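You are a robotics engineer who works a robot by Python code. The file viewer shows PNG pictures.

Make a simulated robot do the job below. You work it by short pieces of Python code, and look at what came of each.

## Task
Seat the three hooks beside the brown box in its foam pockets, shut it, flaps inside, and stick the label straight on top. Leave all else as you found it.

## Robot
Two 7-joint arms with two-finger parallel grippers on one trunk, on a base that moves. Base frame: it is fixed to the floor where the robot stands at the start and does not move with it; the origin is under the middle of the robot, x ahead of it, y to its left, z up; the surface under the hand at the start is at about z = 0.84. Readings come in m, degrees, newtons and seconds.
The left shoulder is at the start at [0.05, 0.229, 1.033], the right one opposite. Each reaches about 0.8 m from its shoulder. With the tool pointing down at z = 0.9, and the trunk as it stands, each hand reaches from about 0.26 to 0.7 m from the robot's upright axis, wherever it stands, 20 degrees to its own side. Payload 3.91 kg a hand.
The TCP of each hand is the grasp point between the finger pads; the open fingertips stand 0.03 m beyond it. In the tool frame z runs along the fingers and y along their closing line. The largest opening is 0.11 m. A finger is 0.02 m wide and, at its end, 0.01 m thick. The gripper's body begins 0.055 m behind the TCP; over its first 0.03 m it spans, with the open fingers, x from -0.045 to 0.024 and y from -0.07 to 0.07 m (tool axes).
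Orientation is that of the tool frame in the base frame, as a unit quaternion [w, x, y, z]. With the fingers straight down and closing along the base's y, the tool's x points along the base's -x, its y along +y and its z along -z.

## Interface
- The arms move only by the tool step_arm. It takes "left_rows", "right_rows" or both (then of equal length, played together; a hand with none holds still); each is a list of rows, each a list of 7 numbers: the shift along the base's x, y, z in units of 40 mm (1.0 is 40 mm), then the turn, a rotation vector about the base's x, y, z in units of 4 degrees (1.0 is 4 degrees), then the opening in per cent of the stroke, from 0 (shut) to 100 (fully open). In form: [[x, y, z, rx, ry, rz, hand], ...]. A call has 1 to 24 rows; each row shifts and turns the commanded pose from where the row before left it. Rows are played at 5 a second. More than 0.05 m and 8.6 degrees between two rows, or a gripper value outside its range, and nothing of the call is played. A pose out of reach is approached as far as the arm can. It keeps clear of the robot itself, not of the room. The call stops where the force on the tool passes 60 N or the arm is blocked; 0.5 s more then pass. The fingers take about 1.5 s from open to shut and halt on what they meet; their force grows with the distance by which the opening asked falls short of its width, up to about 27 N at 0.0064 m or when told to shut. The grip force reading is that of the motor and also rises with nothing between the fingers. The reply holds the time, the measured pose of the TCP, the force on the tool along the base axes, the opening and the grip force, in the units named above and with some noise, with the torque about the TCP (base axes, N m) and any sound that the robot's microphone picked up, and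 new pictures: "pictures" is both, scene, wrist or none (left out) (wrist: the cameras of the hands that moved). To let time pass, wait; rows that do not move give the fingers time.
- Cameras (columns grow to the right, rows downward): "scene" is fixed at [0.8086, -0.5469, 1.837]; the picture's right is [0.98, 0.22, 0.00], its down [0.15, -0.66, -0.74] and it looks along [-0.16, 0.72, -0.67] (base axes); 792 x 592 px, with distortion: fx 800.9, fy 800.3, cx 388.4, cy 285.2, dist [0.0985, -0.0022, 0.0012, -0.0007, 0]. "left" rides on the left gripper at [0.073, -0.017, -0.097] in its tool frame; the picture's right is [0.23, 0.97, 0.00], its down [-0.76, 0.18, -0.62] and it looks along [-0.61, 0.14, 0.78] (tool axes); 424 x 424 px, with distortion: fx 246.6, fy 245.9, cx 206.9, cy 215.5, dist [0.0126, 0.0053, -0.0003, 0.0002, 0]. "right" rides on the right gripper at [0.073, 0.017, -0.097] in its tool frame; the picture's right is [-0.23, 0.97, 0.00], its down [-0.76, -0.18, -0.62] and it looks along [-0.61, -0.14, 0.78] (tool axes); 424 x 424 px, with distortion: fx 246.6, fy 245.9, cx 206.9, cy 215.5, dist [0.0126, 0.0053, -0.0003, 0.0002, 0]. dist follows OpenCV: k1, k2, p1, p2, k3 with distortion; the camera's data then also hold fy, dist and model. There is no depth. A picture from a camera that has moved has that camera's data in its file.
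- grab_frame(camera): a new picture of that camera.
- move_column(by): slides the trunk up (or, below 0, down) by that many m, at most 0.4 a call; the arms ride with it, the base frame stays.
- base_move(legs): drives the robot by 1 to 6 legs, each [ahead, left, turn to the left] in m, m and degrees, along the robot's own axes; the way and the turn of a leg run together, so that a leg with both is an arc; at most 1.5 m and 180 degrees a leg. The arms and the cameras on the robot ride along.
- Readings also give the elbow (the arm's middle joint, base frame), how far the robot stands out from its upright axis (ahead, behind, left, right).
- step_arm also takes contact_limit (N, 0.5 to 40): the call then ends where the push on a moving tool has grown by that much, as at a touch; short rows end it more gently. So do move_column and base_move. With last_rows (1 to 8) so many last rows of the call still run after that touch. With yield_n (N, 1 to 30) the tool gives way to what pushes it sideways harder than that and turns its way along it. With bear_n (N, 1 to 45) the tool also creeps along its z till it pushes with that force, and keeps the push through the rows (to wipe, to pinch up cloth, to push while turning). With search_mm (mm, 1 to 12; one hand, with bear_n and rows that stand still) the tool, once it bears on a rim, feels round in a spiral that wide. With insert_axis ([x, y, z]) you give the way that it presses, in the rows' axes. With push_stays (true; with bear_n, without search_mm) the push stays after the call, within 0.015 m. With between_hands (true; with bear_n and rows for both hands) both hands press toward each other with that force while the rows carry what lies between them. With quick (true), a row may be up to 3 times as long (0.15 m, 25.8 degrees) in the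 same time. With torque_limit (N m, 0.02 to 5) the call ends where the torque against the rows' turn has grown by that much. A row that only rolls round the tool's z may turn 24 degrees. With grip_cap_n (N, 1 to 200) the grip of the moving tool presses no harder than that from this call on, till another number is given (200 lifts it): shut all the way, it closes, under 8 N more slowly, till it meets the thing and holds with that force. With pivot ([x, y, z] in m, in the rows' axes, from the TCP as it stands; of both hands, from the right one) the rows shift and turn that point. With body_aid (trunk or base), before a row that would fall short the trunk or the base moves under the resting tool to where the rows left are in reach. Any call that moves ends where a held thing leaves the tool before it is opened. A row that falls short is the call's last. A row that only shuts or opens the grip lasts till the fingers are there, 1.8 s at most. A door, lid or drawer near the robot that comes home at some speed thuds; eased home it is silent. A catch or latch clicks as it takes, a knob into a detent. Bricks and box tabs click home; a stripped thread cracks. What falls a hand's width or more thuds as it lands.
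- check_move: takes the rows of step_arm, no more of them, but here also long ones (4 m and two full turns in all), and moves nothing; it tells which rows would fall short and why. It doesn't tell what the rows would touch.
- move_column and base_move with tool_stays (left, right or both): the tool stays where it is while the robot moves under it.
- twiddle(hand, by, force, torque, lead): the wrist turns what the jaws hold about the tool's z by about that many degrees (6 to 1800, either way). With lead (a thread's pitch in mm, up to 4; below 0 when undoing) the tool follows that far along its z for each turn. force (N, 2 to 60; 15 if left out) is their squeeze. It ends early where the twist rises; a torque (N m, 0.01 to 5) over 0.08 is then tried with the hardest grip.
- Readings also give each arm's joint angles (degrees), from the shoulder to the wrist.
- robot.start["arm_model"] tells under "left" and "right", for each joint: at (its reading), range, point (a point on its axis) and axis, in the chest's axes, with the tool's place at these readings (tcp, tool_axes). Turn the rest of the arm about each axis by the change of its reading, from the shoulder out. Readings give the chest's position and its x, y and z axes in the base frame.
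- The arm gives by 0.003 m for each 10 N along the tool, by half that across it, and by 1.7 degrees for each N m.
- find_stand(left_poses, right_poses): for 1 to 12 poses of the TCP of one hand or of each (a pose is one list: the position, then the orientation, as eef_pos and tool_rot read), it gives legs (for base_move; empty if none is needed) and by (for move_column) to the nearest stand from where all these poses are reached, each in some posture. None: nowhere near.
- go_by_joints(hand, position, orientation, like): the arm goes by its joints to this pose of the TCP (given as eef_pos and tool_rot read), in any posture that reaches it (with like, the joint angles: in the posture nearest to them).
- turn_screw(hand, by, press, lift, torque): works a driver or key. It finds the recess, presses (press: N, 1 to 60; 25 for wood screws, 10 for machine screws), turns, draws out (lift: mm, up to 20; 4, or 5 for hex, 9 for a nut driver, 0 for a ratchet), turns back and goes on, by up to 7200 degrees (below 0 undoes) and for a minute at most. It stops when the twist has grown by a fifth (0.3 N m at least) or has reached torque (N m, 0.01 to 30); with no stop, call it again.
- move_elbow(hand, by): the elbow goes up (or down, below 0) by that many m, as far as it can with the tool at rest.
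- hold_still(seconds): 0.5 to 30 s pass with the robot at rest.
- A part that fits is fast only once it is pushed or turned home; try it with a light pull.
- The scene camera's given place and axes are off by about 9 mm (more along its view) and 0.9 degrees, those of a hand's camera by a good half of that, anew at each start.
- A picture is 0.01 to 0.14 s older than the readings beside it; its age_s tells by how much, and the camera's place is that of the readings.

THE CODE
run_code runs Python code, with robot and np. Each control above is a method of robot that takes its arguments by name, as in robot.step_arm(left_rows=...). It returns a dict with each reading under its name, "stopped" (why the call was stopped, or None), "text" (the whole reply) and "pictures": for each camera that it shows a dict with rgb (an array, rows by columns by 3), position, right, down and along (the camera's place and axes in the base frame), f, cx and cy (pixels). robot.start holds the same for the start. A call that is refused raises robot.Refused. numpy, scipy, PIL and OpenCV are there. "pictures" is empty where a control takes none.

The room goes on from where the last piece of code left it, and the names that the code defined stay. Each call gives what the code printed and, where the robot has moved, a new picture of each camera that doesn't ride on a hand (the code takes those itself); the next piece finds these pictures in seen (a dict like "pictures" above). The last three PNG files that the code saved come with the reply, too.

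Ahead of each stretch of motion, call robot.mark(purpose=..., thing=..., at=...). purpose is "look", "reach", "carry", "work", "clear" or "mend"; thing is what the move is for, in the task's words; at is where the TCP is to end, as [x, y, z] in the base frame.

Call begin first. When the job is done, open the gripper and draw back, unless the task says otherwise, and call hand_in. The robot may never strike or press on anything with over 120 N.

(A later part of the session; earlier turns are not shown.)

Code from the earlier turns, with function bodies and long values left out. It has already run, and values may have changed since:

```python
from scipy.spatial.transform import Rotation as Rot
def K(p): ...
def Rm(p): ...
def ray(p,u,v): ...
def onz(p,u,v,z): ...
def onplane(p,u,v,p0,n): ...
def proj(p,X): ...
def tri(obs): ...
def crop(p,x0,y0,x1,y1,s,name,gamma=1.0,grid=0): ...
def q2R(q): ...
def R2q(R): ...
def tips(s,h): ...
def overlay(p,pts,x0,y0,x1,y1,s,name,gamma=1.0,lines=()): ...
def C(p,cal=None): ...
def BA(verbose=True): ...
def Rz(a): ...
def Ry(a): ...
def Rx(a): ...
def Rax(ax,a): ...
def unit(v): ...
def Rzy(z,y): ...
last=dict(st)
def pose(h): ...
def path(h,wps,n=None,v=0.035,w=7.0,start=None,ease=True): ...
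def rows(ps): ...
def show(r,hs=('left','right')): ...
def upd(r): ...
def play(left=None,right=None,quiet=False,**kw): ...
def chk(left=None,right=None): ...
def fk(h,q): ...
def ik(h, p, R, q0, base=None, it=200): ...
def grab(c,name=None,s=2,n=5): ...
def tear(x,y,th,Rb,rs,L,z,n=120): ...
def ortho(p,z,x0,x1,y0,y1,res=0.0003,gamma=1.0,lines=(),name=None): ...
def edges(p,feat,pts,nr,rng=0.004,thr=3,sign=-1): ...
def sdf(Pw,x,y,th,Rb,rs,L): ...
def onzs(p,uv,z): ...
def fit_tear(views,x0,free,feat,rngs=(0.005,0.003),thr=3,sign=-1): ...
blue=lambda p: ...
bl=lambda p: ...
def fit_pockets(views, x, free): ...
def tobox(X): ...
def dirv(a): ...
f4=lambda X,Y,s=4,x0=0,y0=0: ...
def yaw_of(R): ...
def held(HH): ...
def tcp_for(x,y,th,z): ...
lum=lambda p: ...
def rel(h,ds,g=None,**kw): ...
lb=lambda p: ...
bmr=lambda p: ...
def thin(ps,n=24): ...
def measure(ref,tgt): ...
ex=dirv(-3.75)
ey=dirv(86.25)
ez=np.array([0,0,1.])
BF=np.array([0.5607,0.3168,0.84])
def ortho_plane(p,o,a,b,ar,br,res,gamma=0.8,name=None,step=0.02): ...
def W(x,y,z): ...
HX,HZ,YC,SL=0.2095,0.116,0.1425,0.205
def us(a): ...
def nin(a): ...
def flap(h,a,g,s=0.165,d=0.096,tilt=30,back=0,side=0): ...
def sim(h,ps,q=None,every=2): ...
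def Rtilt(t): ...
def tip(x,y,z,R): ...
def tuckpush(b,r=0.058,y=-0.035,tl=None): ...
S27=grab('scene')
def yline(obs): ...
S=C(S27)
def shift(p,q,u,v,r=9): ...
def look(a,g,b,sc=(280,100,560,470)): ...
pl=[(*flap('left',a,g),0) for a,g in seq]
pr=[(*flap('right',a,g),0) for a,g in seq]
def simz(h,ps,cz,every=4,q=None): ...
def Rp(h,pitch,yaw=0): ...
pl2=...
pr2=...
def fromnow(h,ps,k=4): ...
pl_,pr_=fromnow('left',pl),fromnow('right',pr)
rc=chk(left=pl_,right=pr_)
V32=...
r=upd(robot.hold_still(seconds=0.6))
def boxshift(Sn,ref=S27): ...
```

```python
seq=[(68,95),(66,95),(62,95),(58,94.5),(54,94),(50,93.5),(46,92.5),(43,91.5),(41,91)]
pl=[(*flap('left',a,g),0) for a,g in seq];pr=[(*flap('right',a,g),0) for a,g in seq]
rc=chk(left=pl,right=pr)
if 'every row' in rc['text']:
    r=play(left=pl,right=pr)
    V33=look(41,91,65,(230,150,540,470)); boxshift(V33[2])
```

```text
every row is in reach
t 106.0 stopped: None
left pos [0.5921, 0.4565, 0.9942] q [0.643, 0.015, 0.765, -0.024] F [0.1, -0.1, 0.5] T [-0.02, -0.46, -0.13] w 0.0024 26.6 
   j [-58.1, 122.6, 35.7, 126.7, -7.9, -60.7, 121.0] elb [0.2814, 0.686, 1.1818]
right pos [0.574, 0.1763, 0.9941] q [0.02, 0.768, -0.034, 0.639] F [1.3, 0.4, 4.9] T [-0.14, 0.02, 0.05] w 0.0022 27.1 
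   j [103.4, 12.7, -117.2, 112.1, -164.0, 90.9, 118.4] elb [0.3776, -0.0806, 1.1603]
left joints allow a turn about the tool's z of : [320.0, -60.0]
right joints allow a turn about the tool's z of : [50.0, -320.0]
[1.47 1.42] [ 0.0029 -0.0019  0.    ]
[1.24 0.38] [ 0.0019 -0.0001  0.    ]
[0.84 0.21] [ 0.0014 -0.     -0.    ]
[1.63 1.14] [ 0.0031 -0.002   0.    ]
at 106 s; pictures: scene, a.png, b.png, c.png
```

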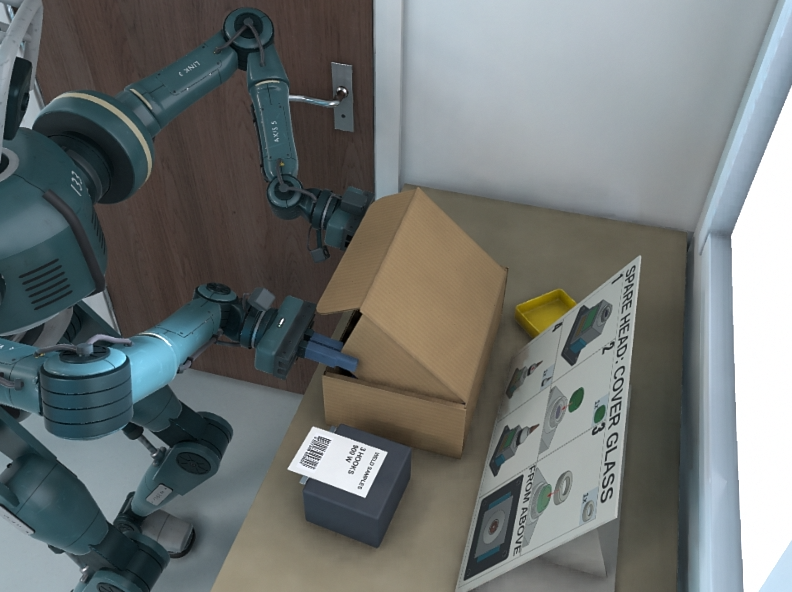

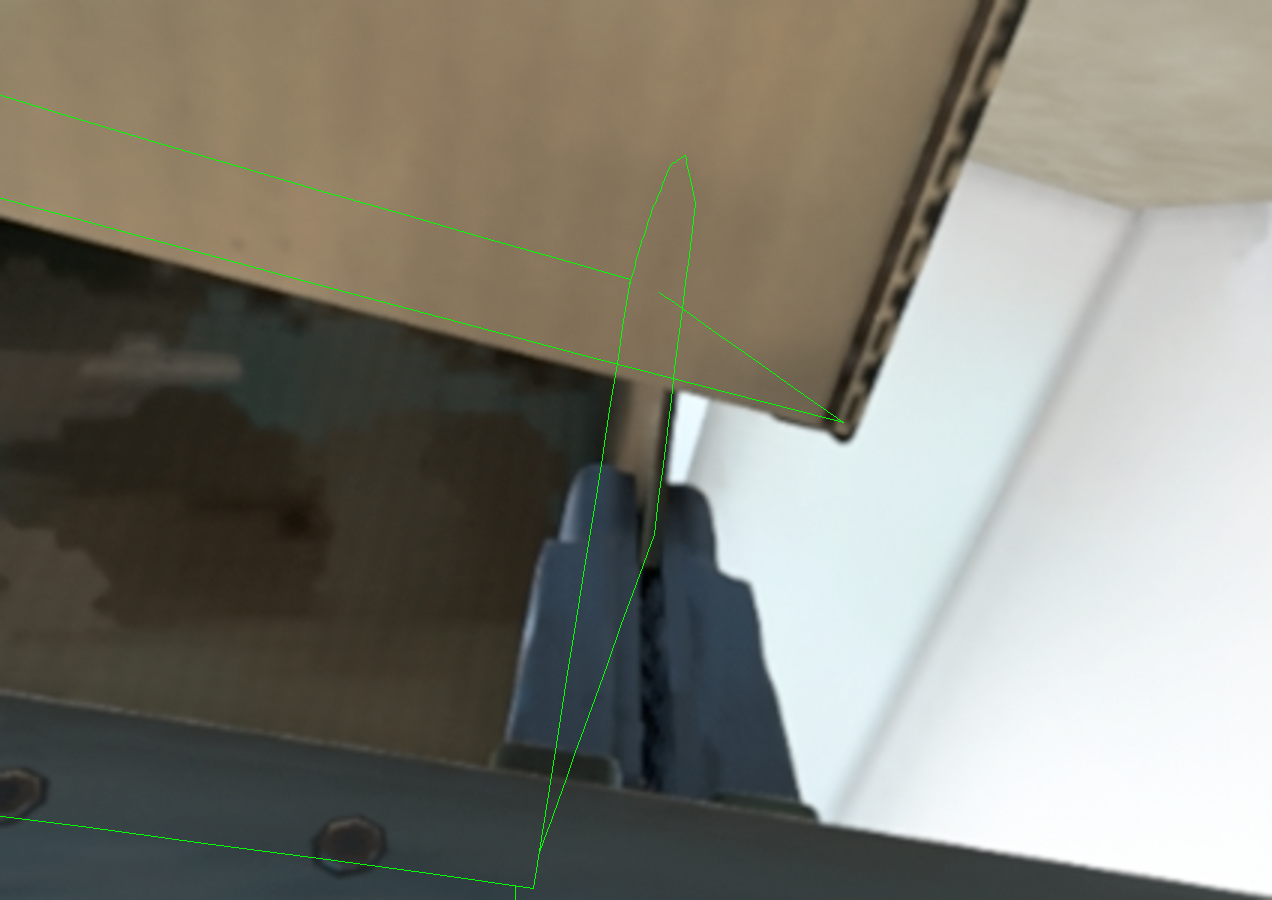

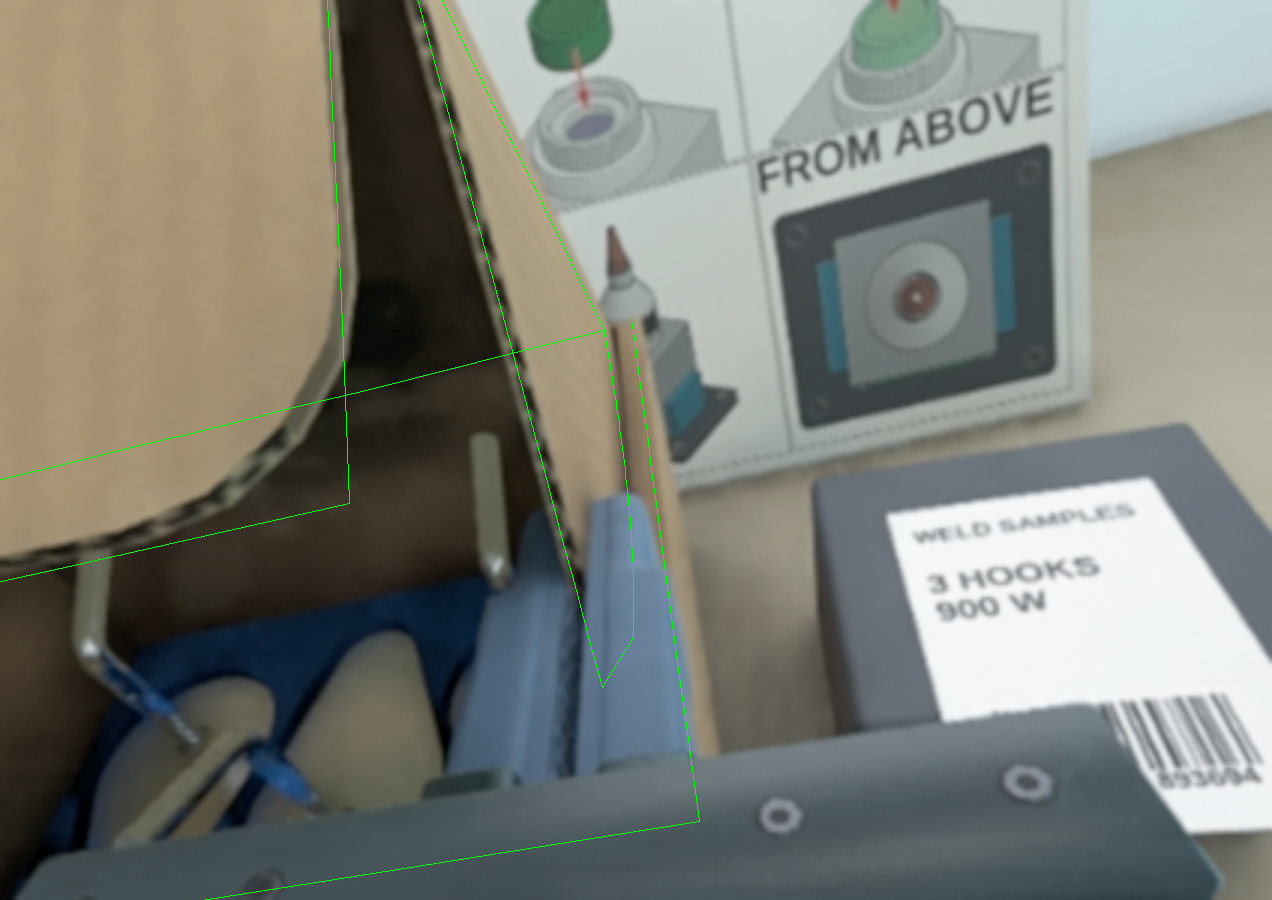

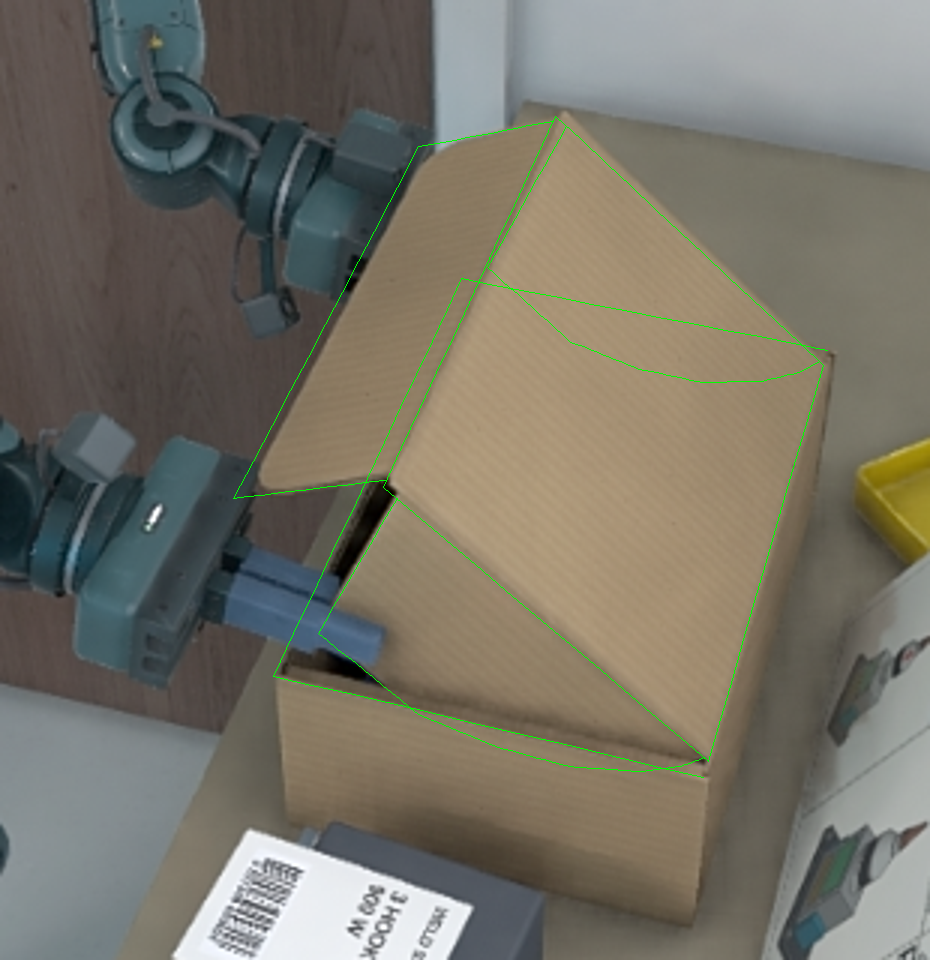

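```python
BF=BF+0.001*ex
def hold(a,y=-0.07,pitch=35,s=0.187,lift=0):
    R=Rp('right',pitch); up=R[:,0]
    c=W(HX,y,HZ)+s*us(a)-0.0025*nin(a)
    return c+(0.01+lift+max(0,(0.205-s)*np.sin(np.radians(a-pitch))))*up-0.03*R[:,2],R
print(Rp('right',35)[:,0])
robot.mark(purpose='reach',thing='lid',at=hold(41)[0].tolist())
st_r=(*flap('right',41,91),22)
pr=path('right',[(*flap('right',41,91,back=0.05),22),(*tip(-0.048,-0.13,0.19,Rp('right',20)),12),(*tip(-0.035,-0.1,0.255,Rp('right',30)),0),(*hold(41,lift=0.025),0),(*hold(41,lift=0.001),0)],start=st_r,v=0.025)
rc=chk(right=pr)
if 'every row' in rc['text']:
    r=rel('right',[(0,0,0)],g=22)
    r=play(right=pr); show(r,['left'])
    V34=look(41,91,65,(230,150,540,470)); boxshift(V34[2])
```

```text
[ 0.5723 -0.0375  0.8192]
every row is in reach
t 108.0 stopped: None
right pos [0.5744, 0.1756, 0.9944] q [0.018, 0.769, -0.034, 0.638] F [0.6, 0.2, -0.1] T [-0.03, 0.0, -0.01] w 0.0242 0.1 
   j [103.2, 12.9, -117.0, 112.0, -164.0, 90.6, 118.4] elb [0.3761, -0.0803, 1.16]
left_mean force : [0.45, 0.77, 2.64]
right_mean force : [0.12, 0.21, 0.41]
right joints allow a turn about the tool's z of : [50.0, -320.0]
t 111.6 stopped: None
right pos [0.6099, 0.2438, 1.1088] q [0.015, 0.884, -0.032, 0.465] F [1.1, -0.3, 2.9] T [0.01, -0.02, 0.01] w 0.0 21.8 
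   j [116.4, 4.3, -100.3, 86.4, -119.0, 77.8, 88.7] elb [0.3601, -0.0318, 1.2363]
right joints allow a turn about the tool's z of : [110.0, -260.0]
t 111.6 stopped: None
left pos [0.5924, 0.456, 0.9933] q [0.642, 0.014, 0.766, -0.023] F [0.2, 0.1, 1.9] T [-0.02, -0.44, -0.1] w 0.0024 26.7 
   j [-58.0, 122.6, 35.7, 126.8, -7.6, -60.6, 120.9] elb [0.2792, 0.6897, 1.1816]
right joints allow a turn about the tool's z of : [110.0, -260.0]
[ 1.13 -0.25] [0.0014 0.0009 0.    ]
[1.1  0.18] [0.0016 0.0002 0.    ]
[0.95 0.43] [ 0.0017 -0.0004 -0.    ]
[1.66 1.37] [ 0.0032 -0.0025  0.    ]
at 112 s; pictures: scene, a.png, b.png, c.png
```

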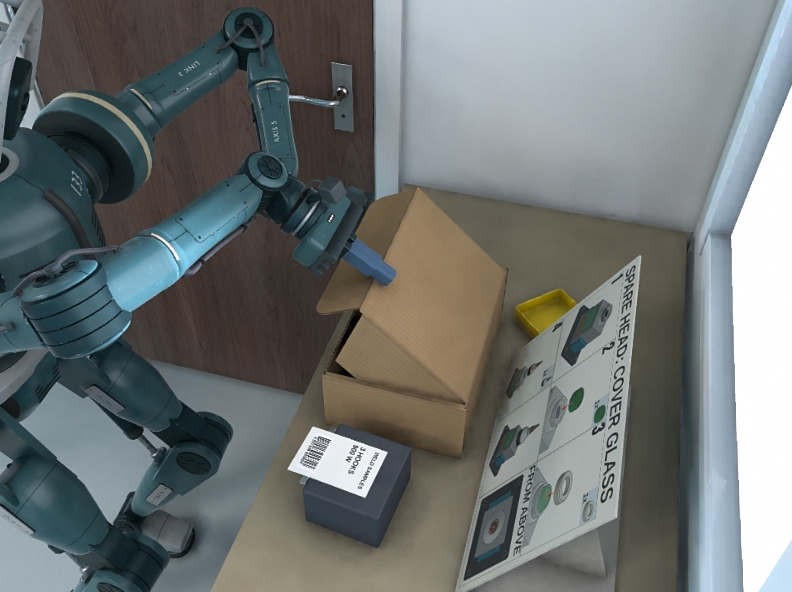

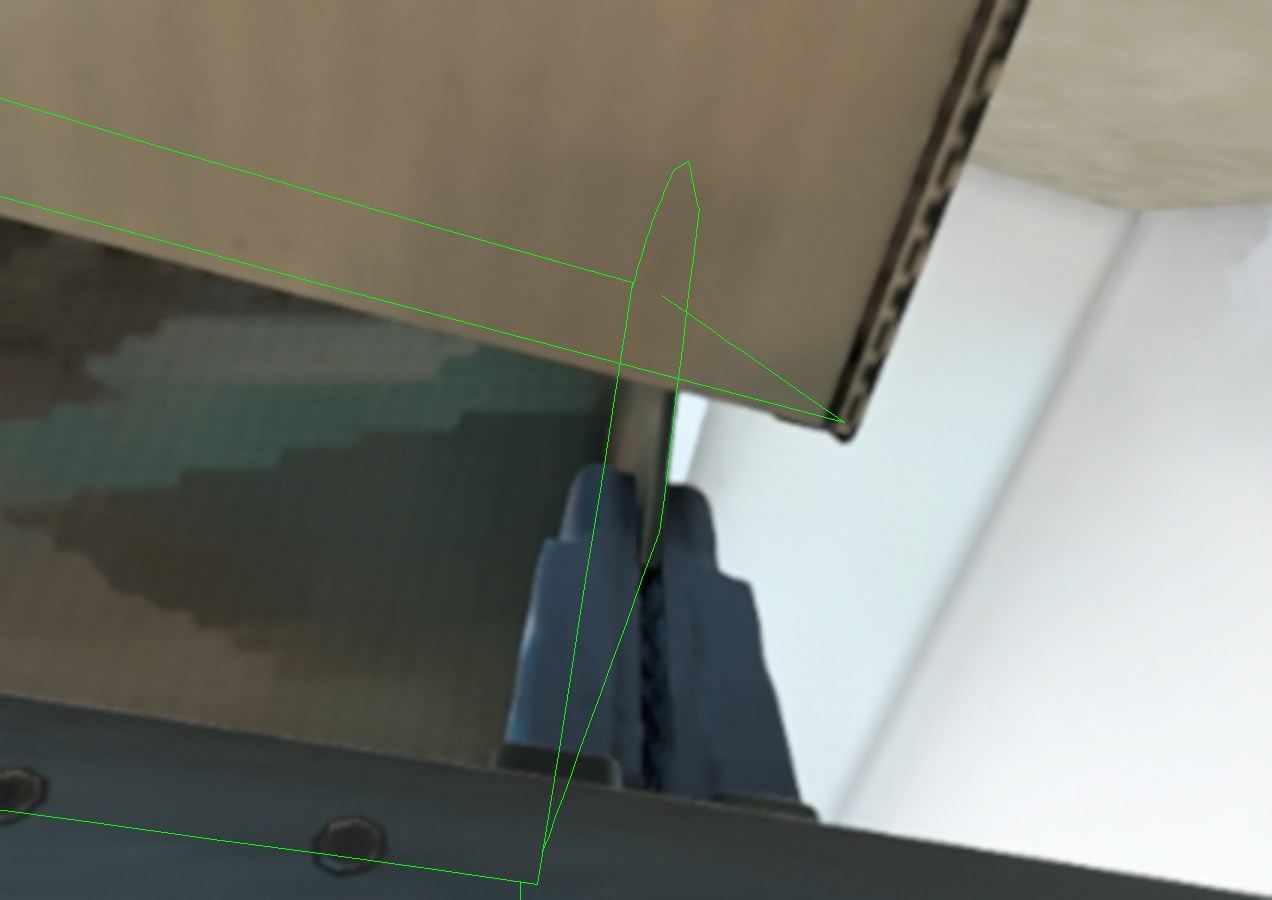

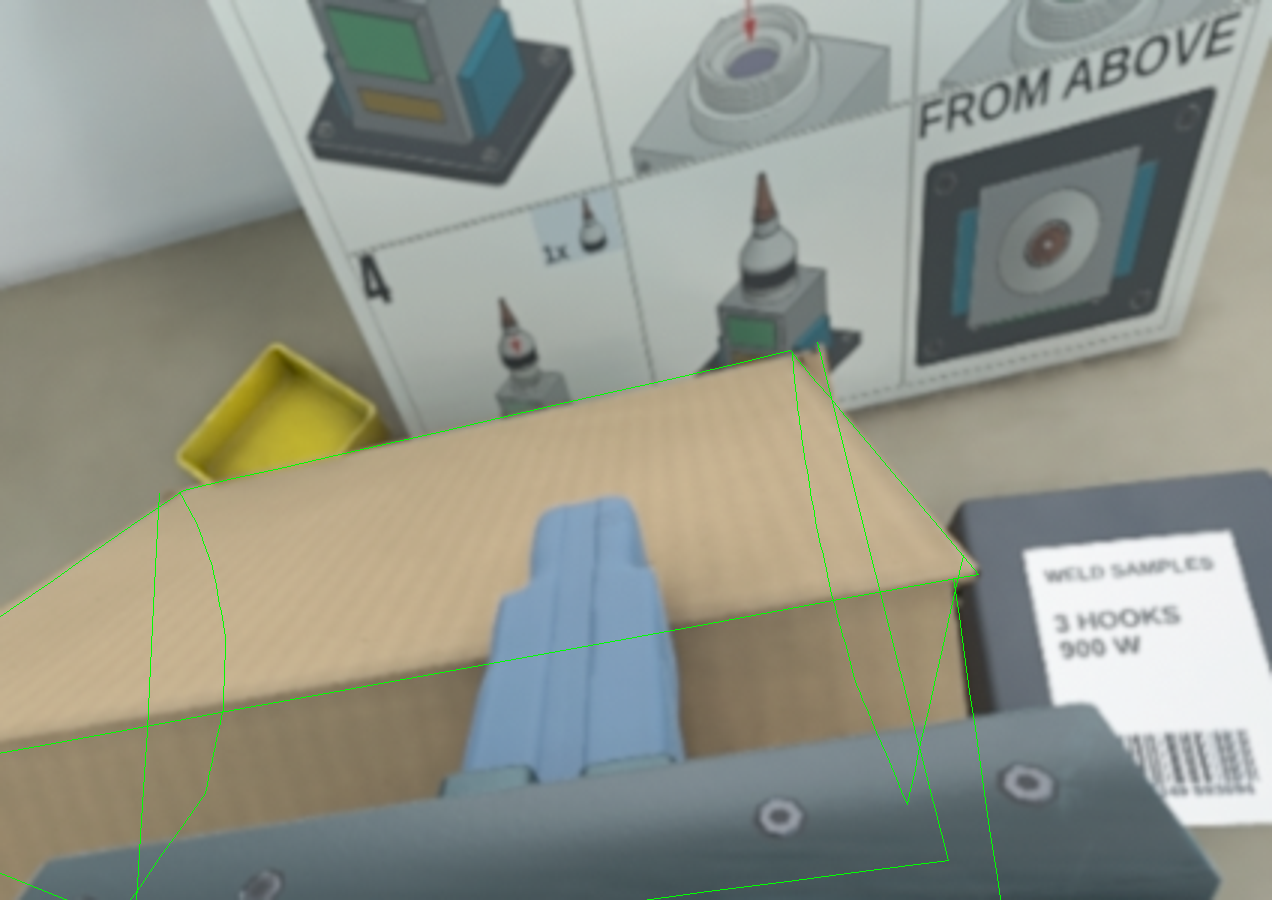

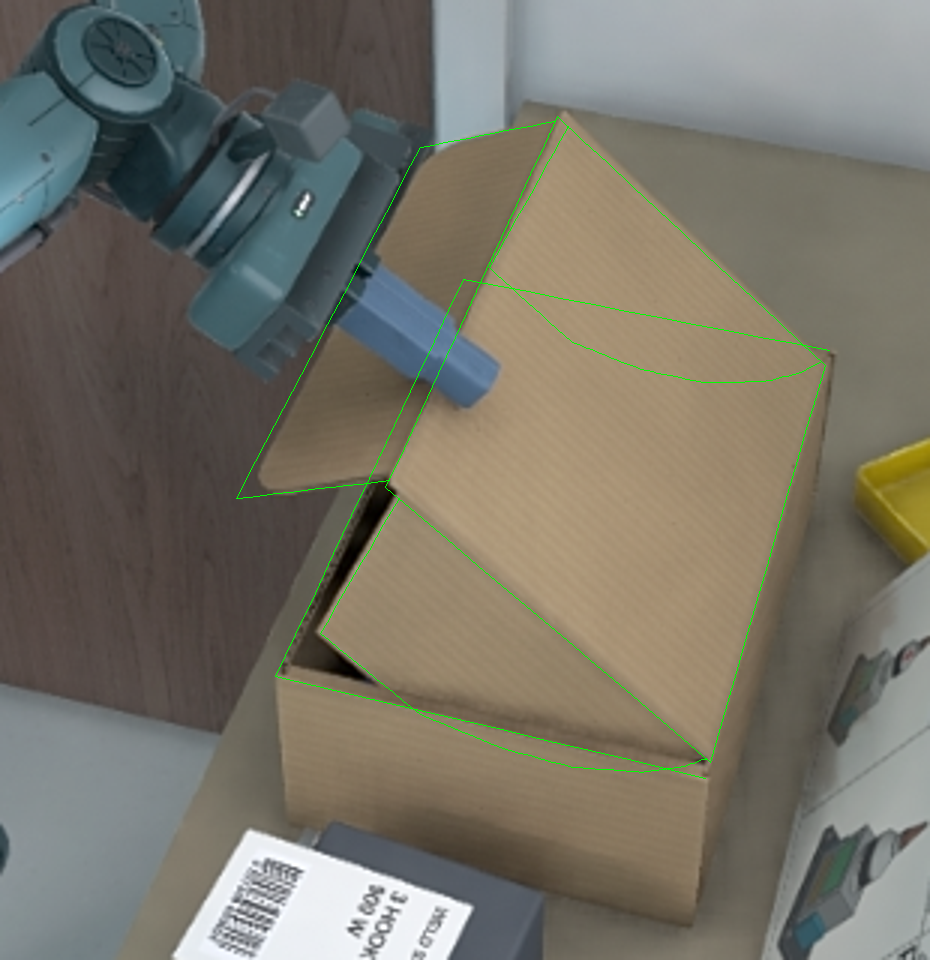

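```python
def tuck(a,b,r=0.048,y=0.09,pitch=22,lift=0):
    R=Rp('left',pitch); cb,sb=np.cos(np.radians(b)),np.sin(np.radians(b))
    t=cb*us(a)+sb*nin(a); n=sb*us(a)-cb*nin(a)
    return W(HX,y,HZ)+SL*us(a)+r*t+n*(0.002+lift+0.01*abs(R[:,0]@n))-0.03*R[:,2],R
robot.mark(purpose='reach',thing='tuck flap',at=tuck(41,65)[0].tolist())
st_l=(*flap('left',41,91),22)
pl=path('left',[(*flap('left',41,91,back=0.05),22),(*tip(-0.045,0.13,0.19,Rp('left',17)),12),(*tip(-0.033,0.105,0.243,Rp('left',22)),0),(*tuck(41,65,r=0.052,lift=0.008),0)],start=st_l,v=0.025)
seq=[(41,66),(40.5,71),(39.5,77),(38,83),(36.5,89),(35,95),(33.5,100),(32,104),(31,107),(30.5,108)]
pl2=[pl[-1]]+[(*tuck(a,b),0) for a,b in seq]; pr2=[(*hold(41,lift=0.001),0)]+[(*hold(a),0) for a,b in seq]
rc=chk(left=pl+pl2[1:]+[(*tuck(18,105),0)])
if 'every row' in rc['text']:
    r=rel('left',[(0,0,0)],g=22)
    r=play(left=pl); show(r,['right'])
    if not r['stopped']:
        robot.mark(purpose='work',thing='tuck flap and lid',at=tuck(18,105)[0].tolist())
        r=play(left=pl2,right=pr2)
    V35=look(30.5,91,108,(230,150,540,470)); boxshift(V35[2])
```

```text
left hand would fall short: row 5, 6 (row 5: joint 4 at its end (1 is at the shoulder); short by 0.015 m and 1.0 degrees; another posture of the arm reaches the last pose; with body_aid the robot looks for a place from which the rows are in reach)
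at 112 s; pictures: scene
```

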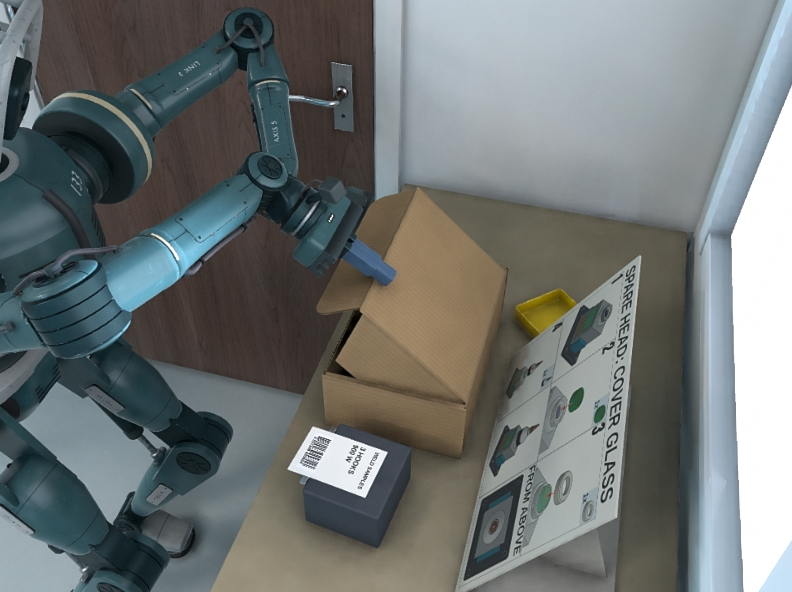

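```python
pl=path('left',[(*tip(0.003,0.141,0.157,Rp('left',15)),22),(*tip(-0.038,0.135,0.195,Rp('left',30,-10)),12),(*tip(-0.03,0.11,0.242,Rp('left',35,-8)),0),(*tuck(41,65,r=0.052,lift=0.008,pitch=32),0)],start=st_l,v=0.025)
pl2=[pl[-1]]+[(*tuck(a,b,pitch=np.interp(b,[65,108],[32,24])),0) for a,b in seq]
rc=chk(left=pl+pl2[1:]+[(*tuck(18,105),0)])
if 'every row' in rc['text']:
    r=rel('left',[(0,0,0)],g=22)
    r=play(left=pl); show(r,['right'])
    if not r['stopped']:
        robot.mark(purpose='work',thing='tuck flap and lid',at=tuck(18,105)[0].tolist())
        r=play(left=pl2,right=pr2)
    V35=look(30.5,91,108,(230,150,540,470)); boxshift(V35[2])
```

```text
every row is in reach
t 112.4 stopped: None
left pos [0.5906, 0.457, 0.9921] q [0.639, 0.015, 0.769, -0.025] F [0.8, -0.6, 0.3] T [0.01, 0.0, 0.02] w 0.0243 0.0 
   j [-57.8, 122.6, 35.6, 126.8, -7.1, -60.3, 120.7] elb [0.2813, 0.6891, 1.1832]
left_mean force : [0.09, 0.15, 0.32]
right_mean force : [0.08, 0.38, 1.8]
left joints allow a turn about the tool's z of : [320.0, -60.0]
t 115.1 stopped: None
left pos [0.5417, 0.4078, 1.1017] q [0.487, 0.026, 0.873, -0.017] F [0.3, 0.2, 0.3] T [-0.01, 0.04, 0.0] w 0.0 21.5 
   j [-21.5, 136.1, 32.8, 130.3, 58.0, -48.1, 95.0] elb [0.2195, 0.6473, 1.3089]
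left joints allow a turn about the tool's z of : [270.0, -90.0]
t 115.1 stopped: None
right pos [0.6104, 0.243, 1.1073] q [0.016, 0.885, -0.032, 0.465] F [2.2, -0.2, 1.0] T [0.02, -0.02, 0.05] w 0.0 20.8 
   j [116.4, 4.2, -100.3, 86.4, -118.9, 77.9, 88.7] elb [0.3601, -0.0318, 1.2363]
left joints allow a turn about the tool's z of : [270.0, -90.0]
t 117.5 stopped: None
left pos [0.5567, 0.4082, 1.0285] q [0.549, 0.027, 0.835, -0.017] F [-3.2, -0.5, 1.0] T [-0.03, -0.03, 0.01] w 0.0 21.2 
   j [-42.6, 132.1, 36.0, 133.5, 24.3, -59.3, 112.4] elb [0.2788, 0.6585, 1.2522]
right pos [0.5872, 0.2447, 1.0777] q [0.015, 0.884, -0.031, 0.465] F [0.9, -0.7, 2.8] T [-0.01, -0.06, -0.01] w 0.0 21.1 
   j [114.9, 4.9, -101.7, 93.1, -121.7, 79.8, 95.1] elb [0.3643, -0.0302, 1.2289]
left joints allow a turn about the tool's z of : [300.0, -80.0]
right joints allow a turn about the tool's z of : [110.0, -270.0]
[ 1.1  -0.13] [0.0014 0.0007 0.    ]
[1.14 0.25] [0.0017 0.0001 0.    ]
[0.97 0.34] [ 0.0017 -0.0002 -0.    ]
[1.5  0.67] [ 0.0026 -0.0009  0.    ]
at 118 s; pictures: scene, a.png, b.png, c.png
```

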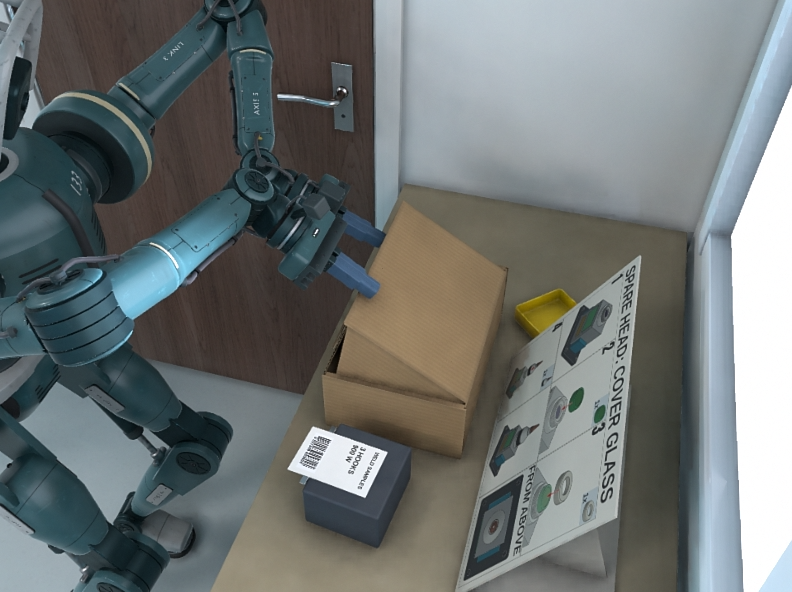

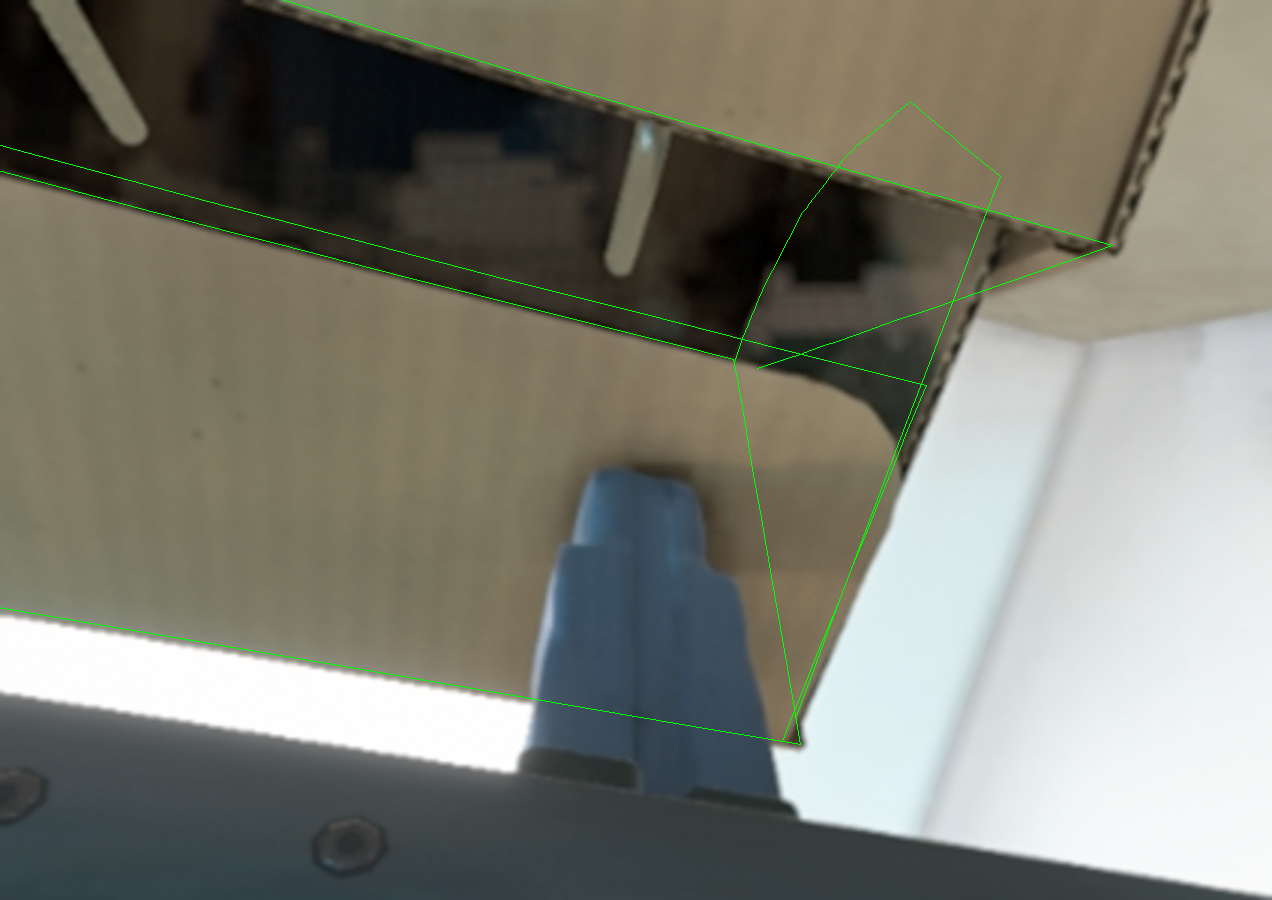

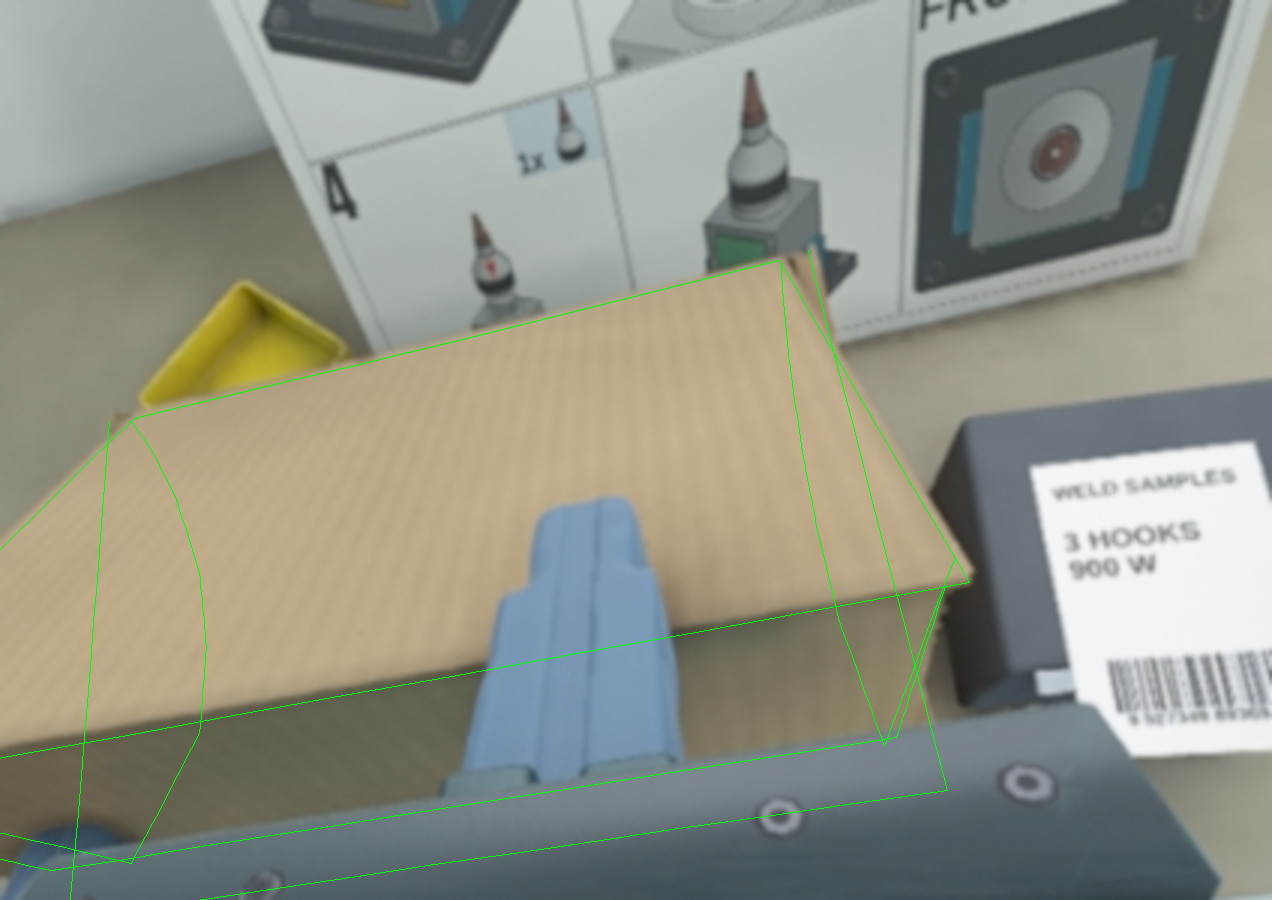

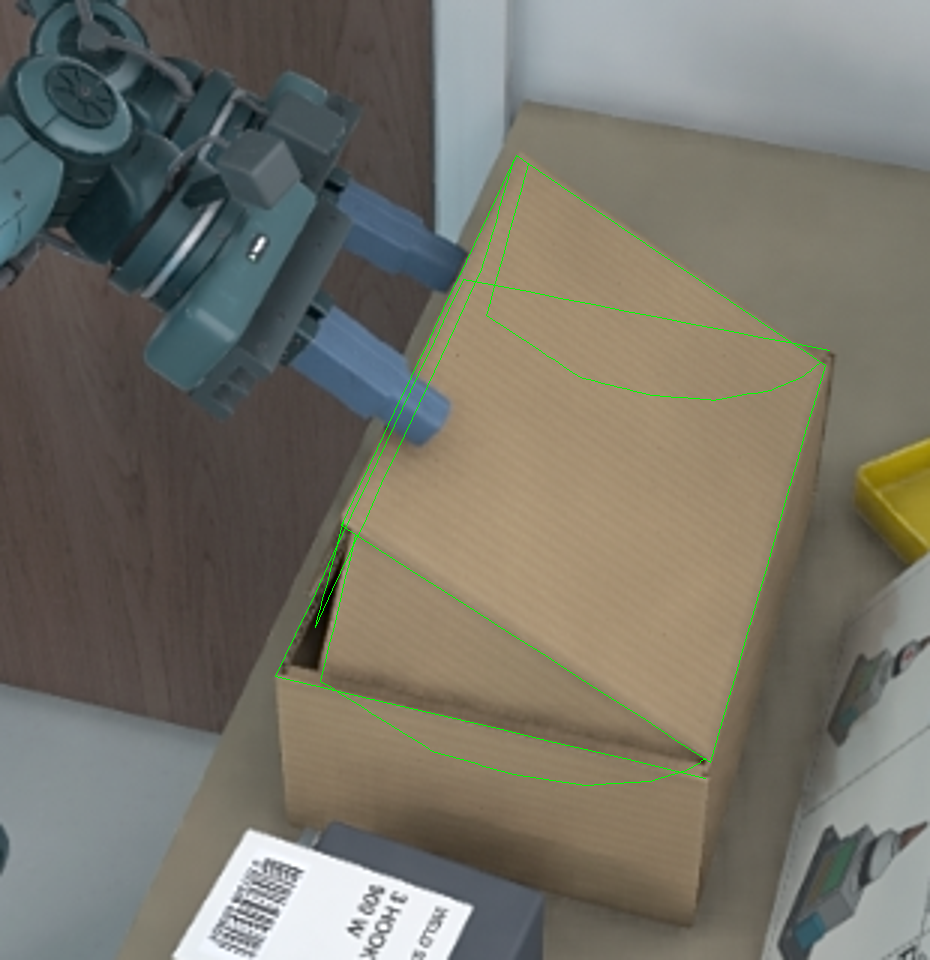

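```python
seq=[(30.5,108,.048),(29.5,108,.048),(27.5,108.5,.048),(25.5,108.5,.048),(23.5,108.5,.0475),(21.5,108.5,.047),(19.5,108,.046),(18,107,.045),(17.3,106,.044)]
pl=[(*tuck(a,b,r=r_,pitch=24),0) for a,b,r_ in seq]; pr=[(*hold(a),0) for a,b,_ in seq]
rc=chk(left=pl,right=pr)
if 'every row' in rc['text']:
    r=play(left=pl,right=pr)
    V36=look(17.3,91,106,(230,150,540,470)); boxshift(V36[2])
    crop(V36[0],0,0,424,300,3,'a.png',0.8)
```

```text
every row is in reach
t 119.6 stopped: None
left pos [0.5456, 0.4079, 0.9854] q [0.547, 0.027, 0.837, -0.017] F [-2.7, -0.4, -1.4] T [-0.03, 0.02, -0.02] w 0.0 21.5 
   j [-50.4, 131.9, 35.0, 135.1, 15.2, -63.6, 117.2] elb [0.294, 0.6587, 1.2262]
right pos [0.5686, 0.2458, 1.0402] q [0.015, 0.883, -0.032, 0.467] F [1.0, -0.2, 4.2] T [-0.01, -0.1, 0.03] w 0.0 20.9 
   j [112.2, 4.4, -104.0, 98.1, -125.9, 81.3, 101.6] elb [0.3689, -0.0313, 1.2153]
left joints allow a turn about the tool's z of : [300.0, -70.0]
right joints allow a turn about the tool's z of : [100.0, -290.0]
[ 1.03 -0.1 ] [0.0013 0.0006 0.    ]
[1.18 0.19] [0.0017 0.0002 0.    ]
[0.77 0.15] [ 0.0012  0.0001 -0.    ]
[-1.49 20.33] [ 0.0067 -0.0485  0.    ]
at 120 s; pictures: scene, b.png, c.png, a.png
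```

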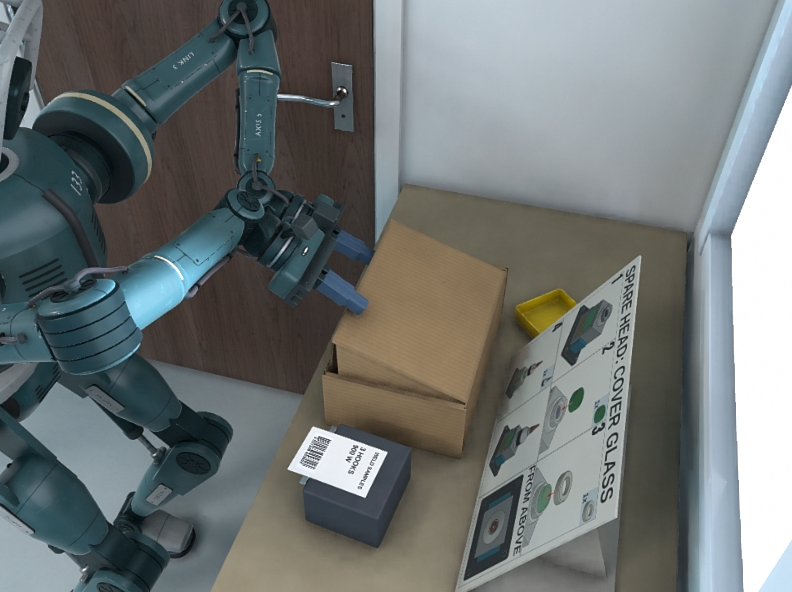

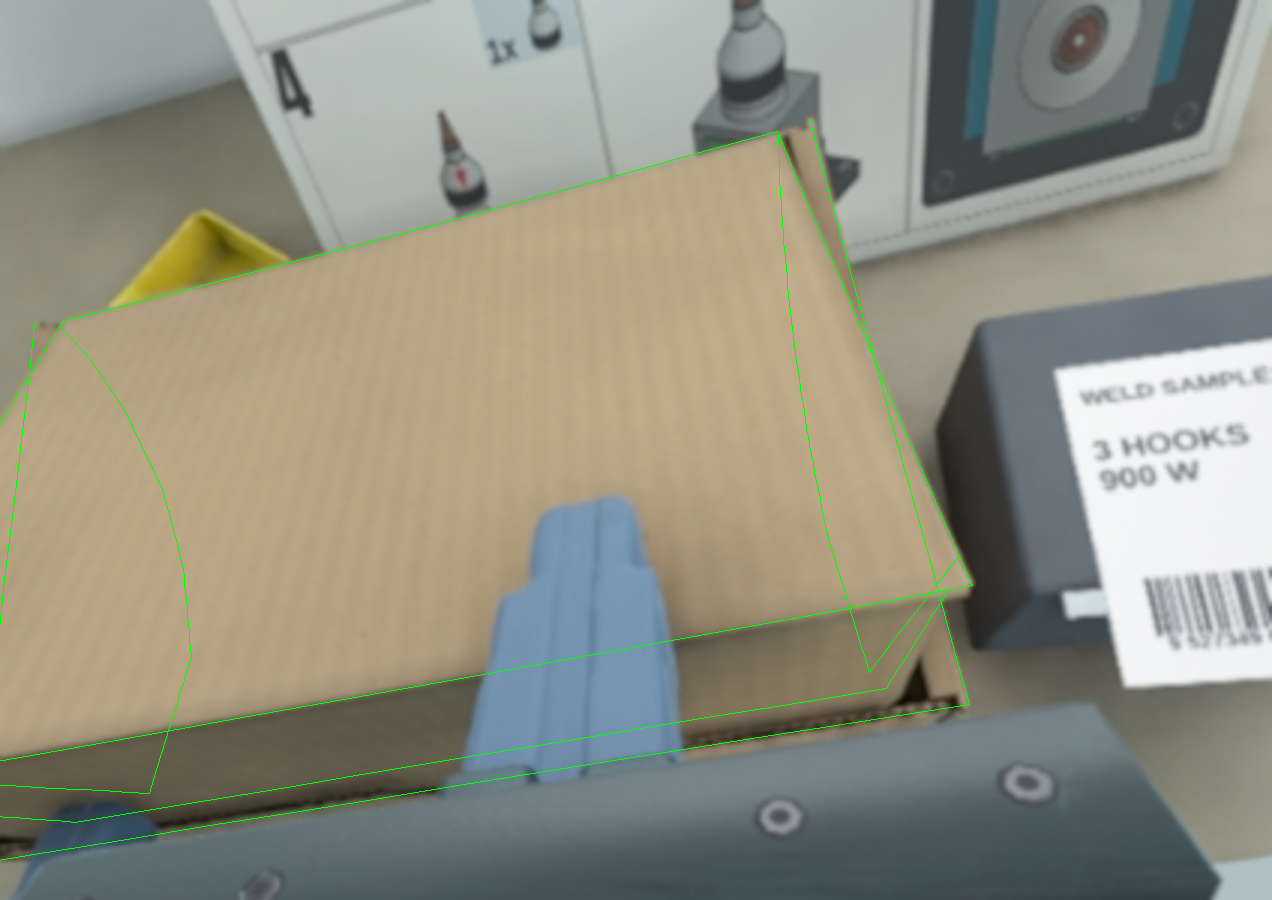

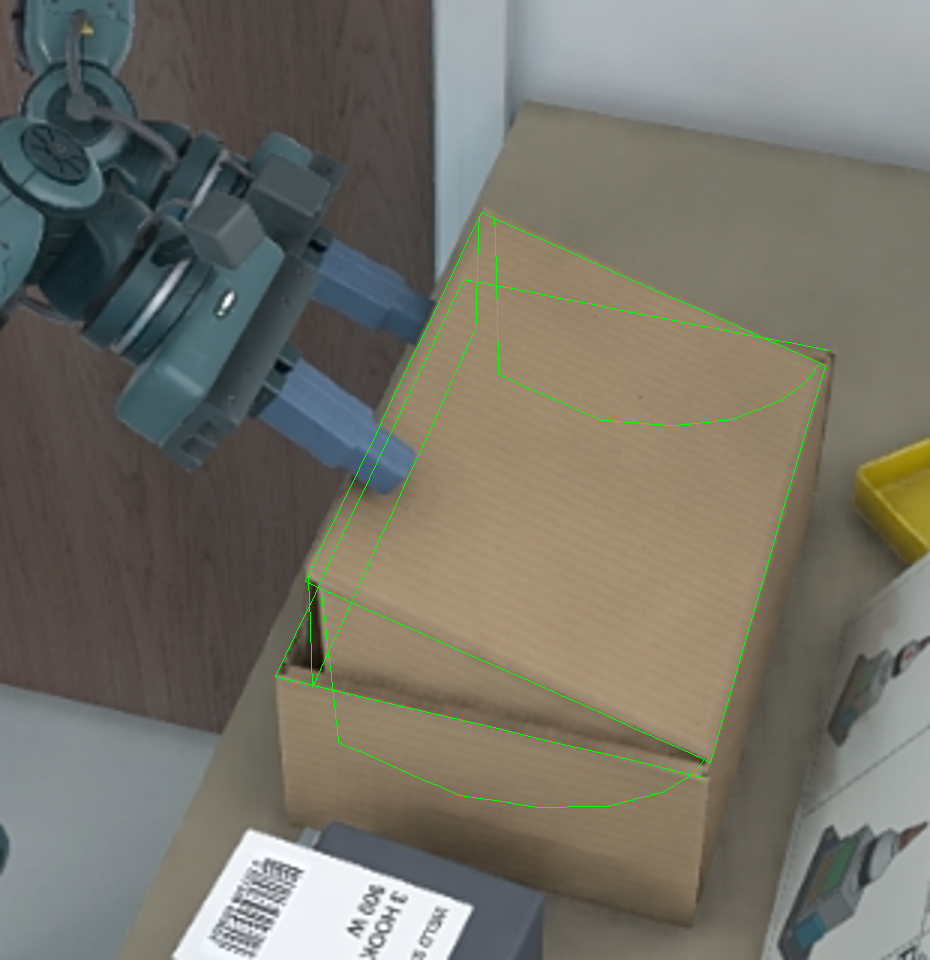

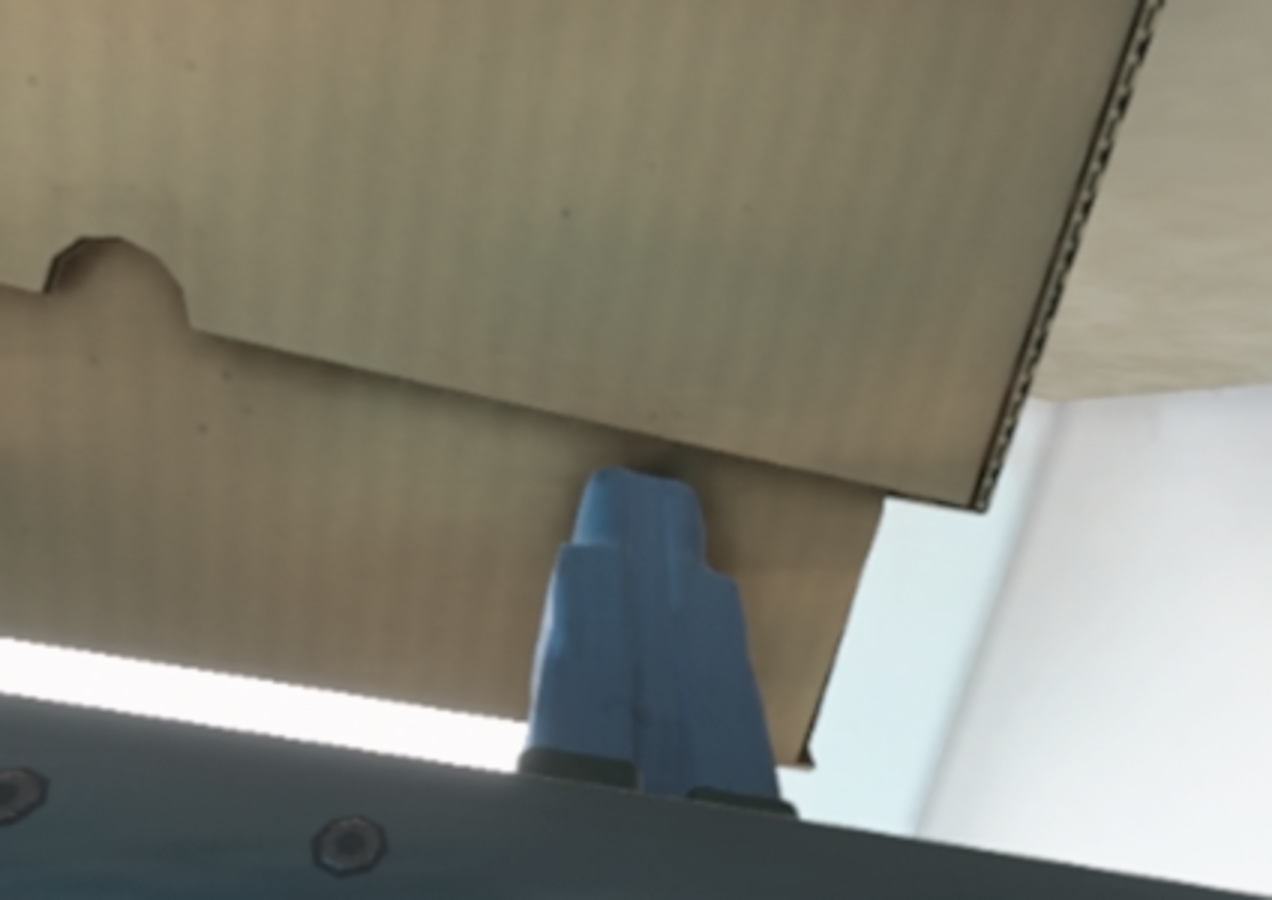

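```python
robot.mark(purpose='work',thing='lid',at=hold(0)[0].tolist())
pl=path('left',[(*tip(-0.018,0.095,0.142,Rp('left',31)),0)],n=3,start=(*tuck(17.3,106,r=0.044,pitch=24),0))
pr=[(*hold(a),0) for a in (17.3,17,16,15)]
r=play(left=pl,right=pr)
pr=[(*hold(a),0) for a in np.arange(15,-1.6,-1.375)]
r=play(right=pr,contact_limit=12); print(tobox(pose('right')[0]),tobox(hold(0)[0]))
V37=look(0,90,90,(230,150,540,470)); boxshift(V37[2])
crop(V37[0],0,0,424,300,3,'a.png',0.8);crop(V37[1],0,0,424,300,3,'b.png',0.8);crop(V37[2],280,220,540,470,4,'c.png',0.8)
```

```text
t 120.7 stopped: None
left pos [0.5226, 0.4148, 0.9975] q [0.495, 0.026, 0.868, -0.018] F [-0.6, 0.4, -1.2] T [-0.01, 0.0, -0.02] w 0.0 21.4 
   j [-41.4, 129.4, 33.4, 138.4, 28.8, -58.9, 110.1] elb [0.2682, 0.6667, 1.2448]
right pos [0.5677, 0.2458, 1.0317] q [0.016, 0.885, -0.032, 0.464] F [0.8, 0.0, 2.6] T [-0.01, -0.11, 0.01] w 0.0 20.5 
   j [111.5, 4.3, -104.5, 98.7, -126.5, 81.4, 102.5] elb [0.3704, -0.0283, 1.2117]
left joints allow a turn about the tool's z of : [300.0, -80.0]
right joints allow a turn about the tool's z of : [100.0, -290.0]
t 123.4 stopped: None
right pos [0.56, 0.2476, 0.9788] q [0.016, 0.885, -0.032, 0.464] F [0.2, -0.8, 1.5] T [-0.01, -0.05, -0.04] w 0.0 21.2 
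   j [107.3, 2.7, -109.3, 100.4, -131.8, 80.8, 108.7] elb [0.3831, -0.0259, 1.1846]
right joints allow a turn about the tool's z of : [90.0, -210.0]
[ 0.0028 -0.0691  0.1388] [ 0.0037 -0.07    0.1439]
[ 18.8  -27.73] [0.0081 0.0581 0.    ]
[1.14 0.18] [0.0017 0.0002 0.    ]
[0.68 0.09] [ 0.0011  0.0001 -0.    ]
[-162.64  146.08] [-0.1575 -0.3585  0.    ]
at 123 s; pictures: scene, a.png, b.png, c.png
```

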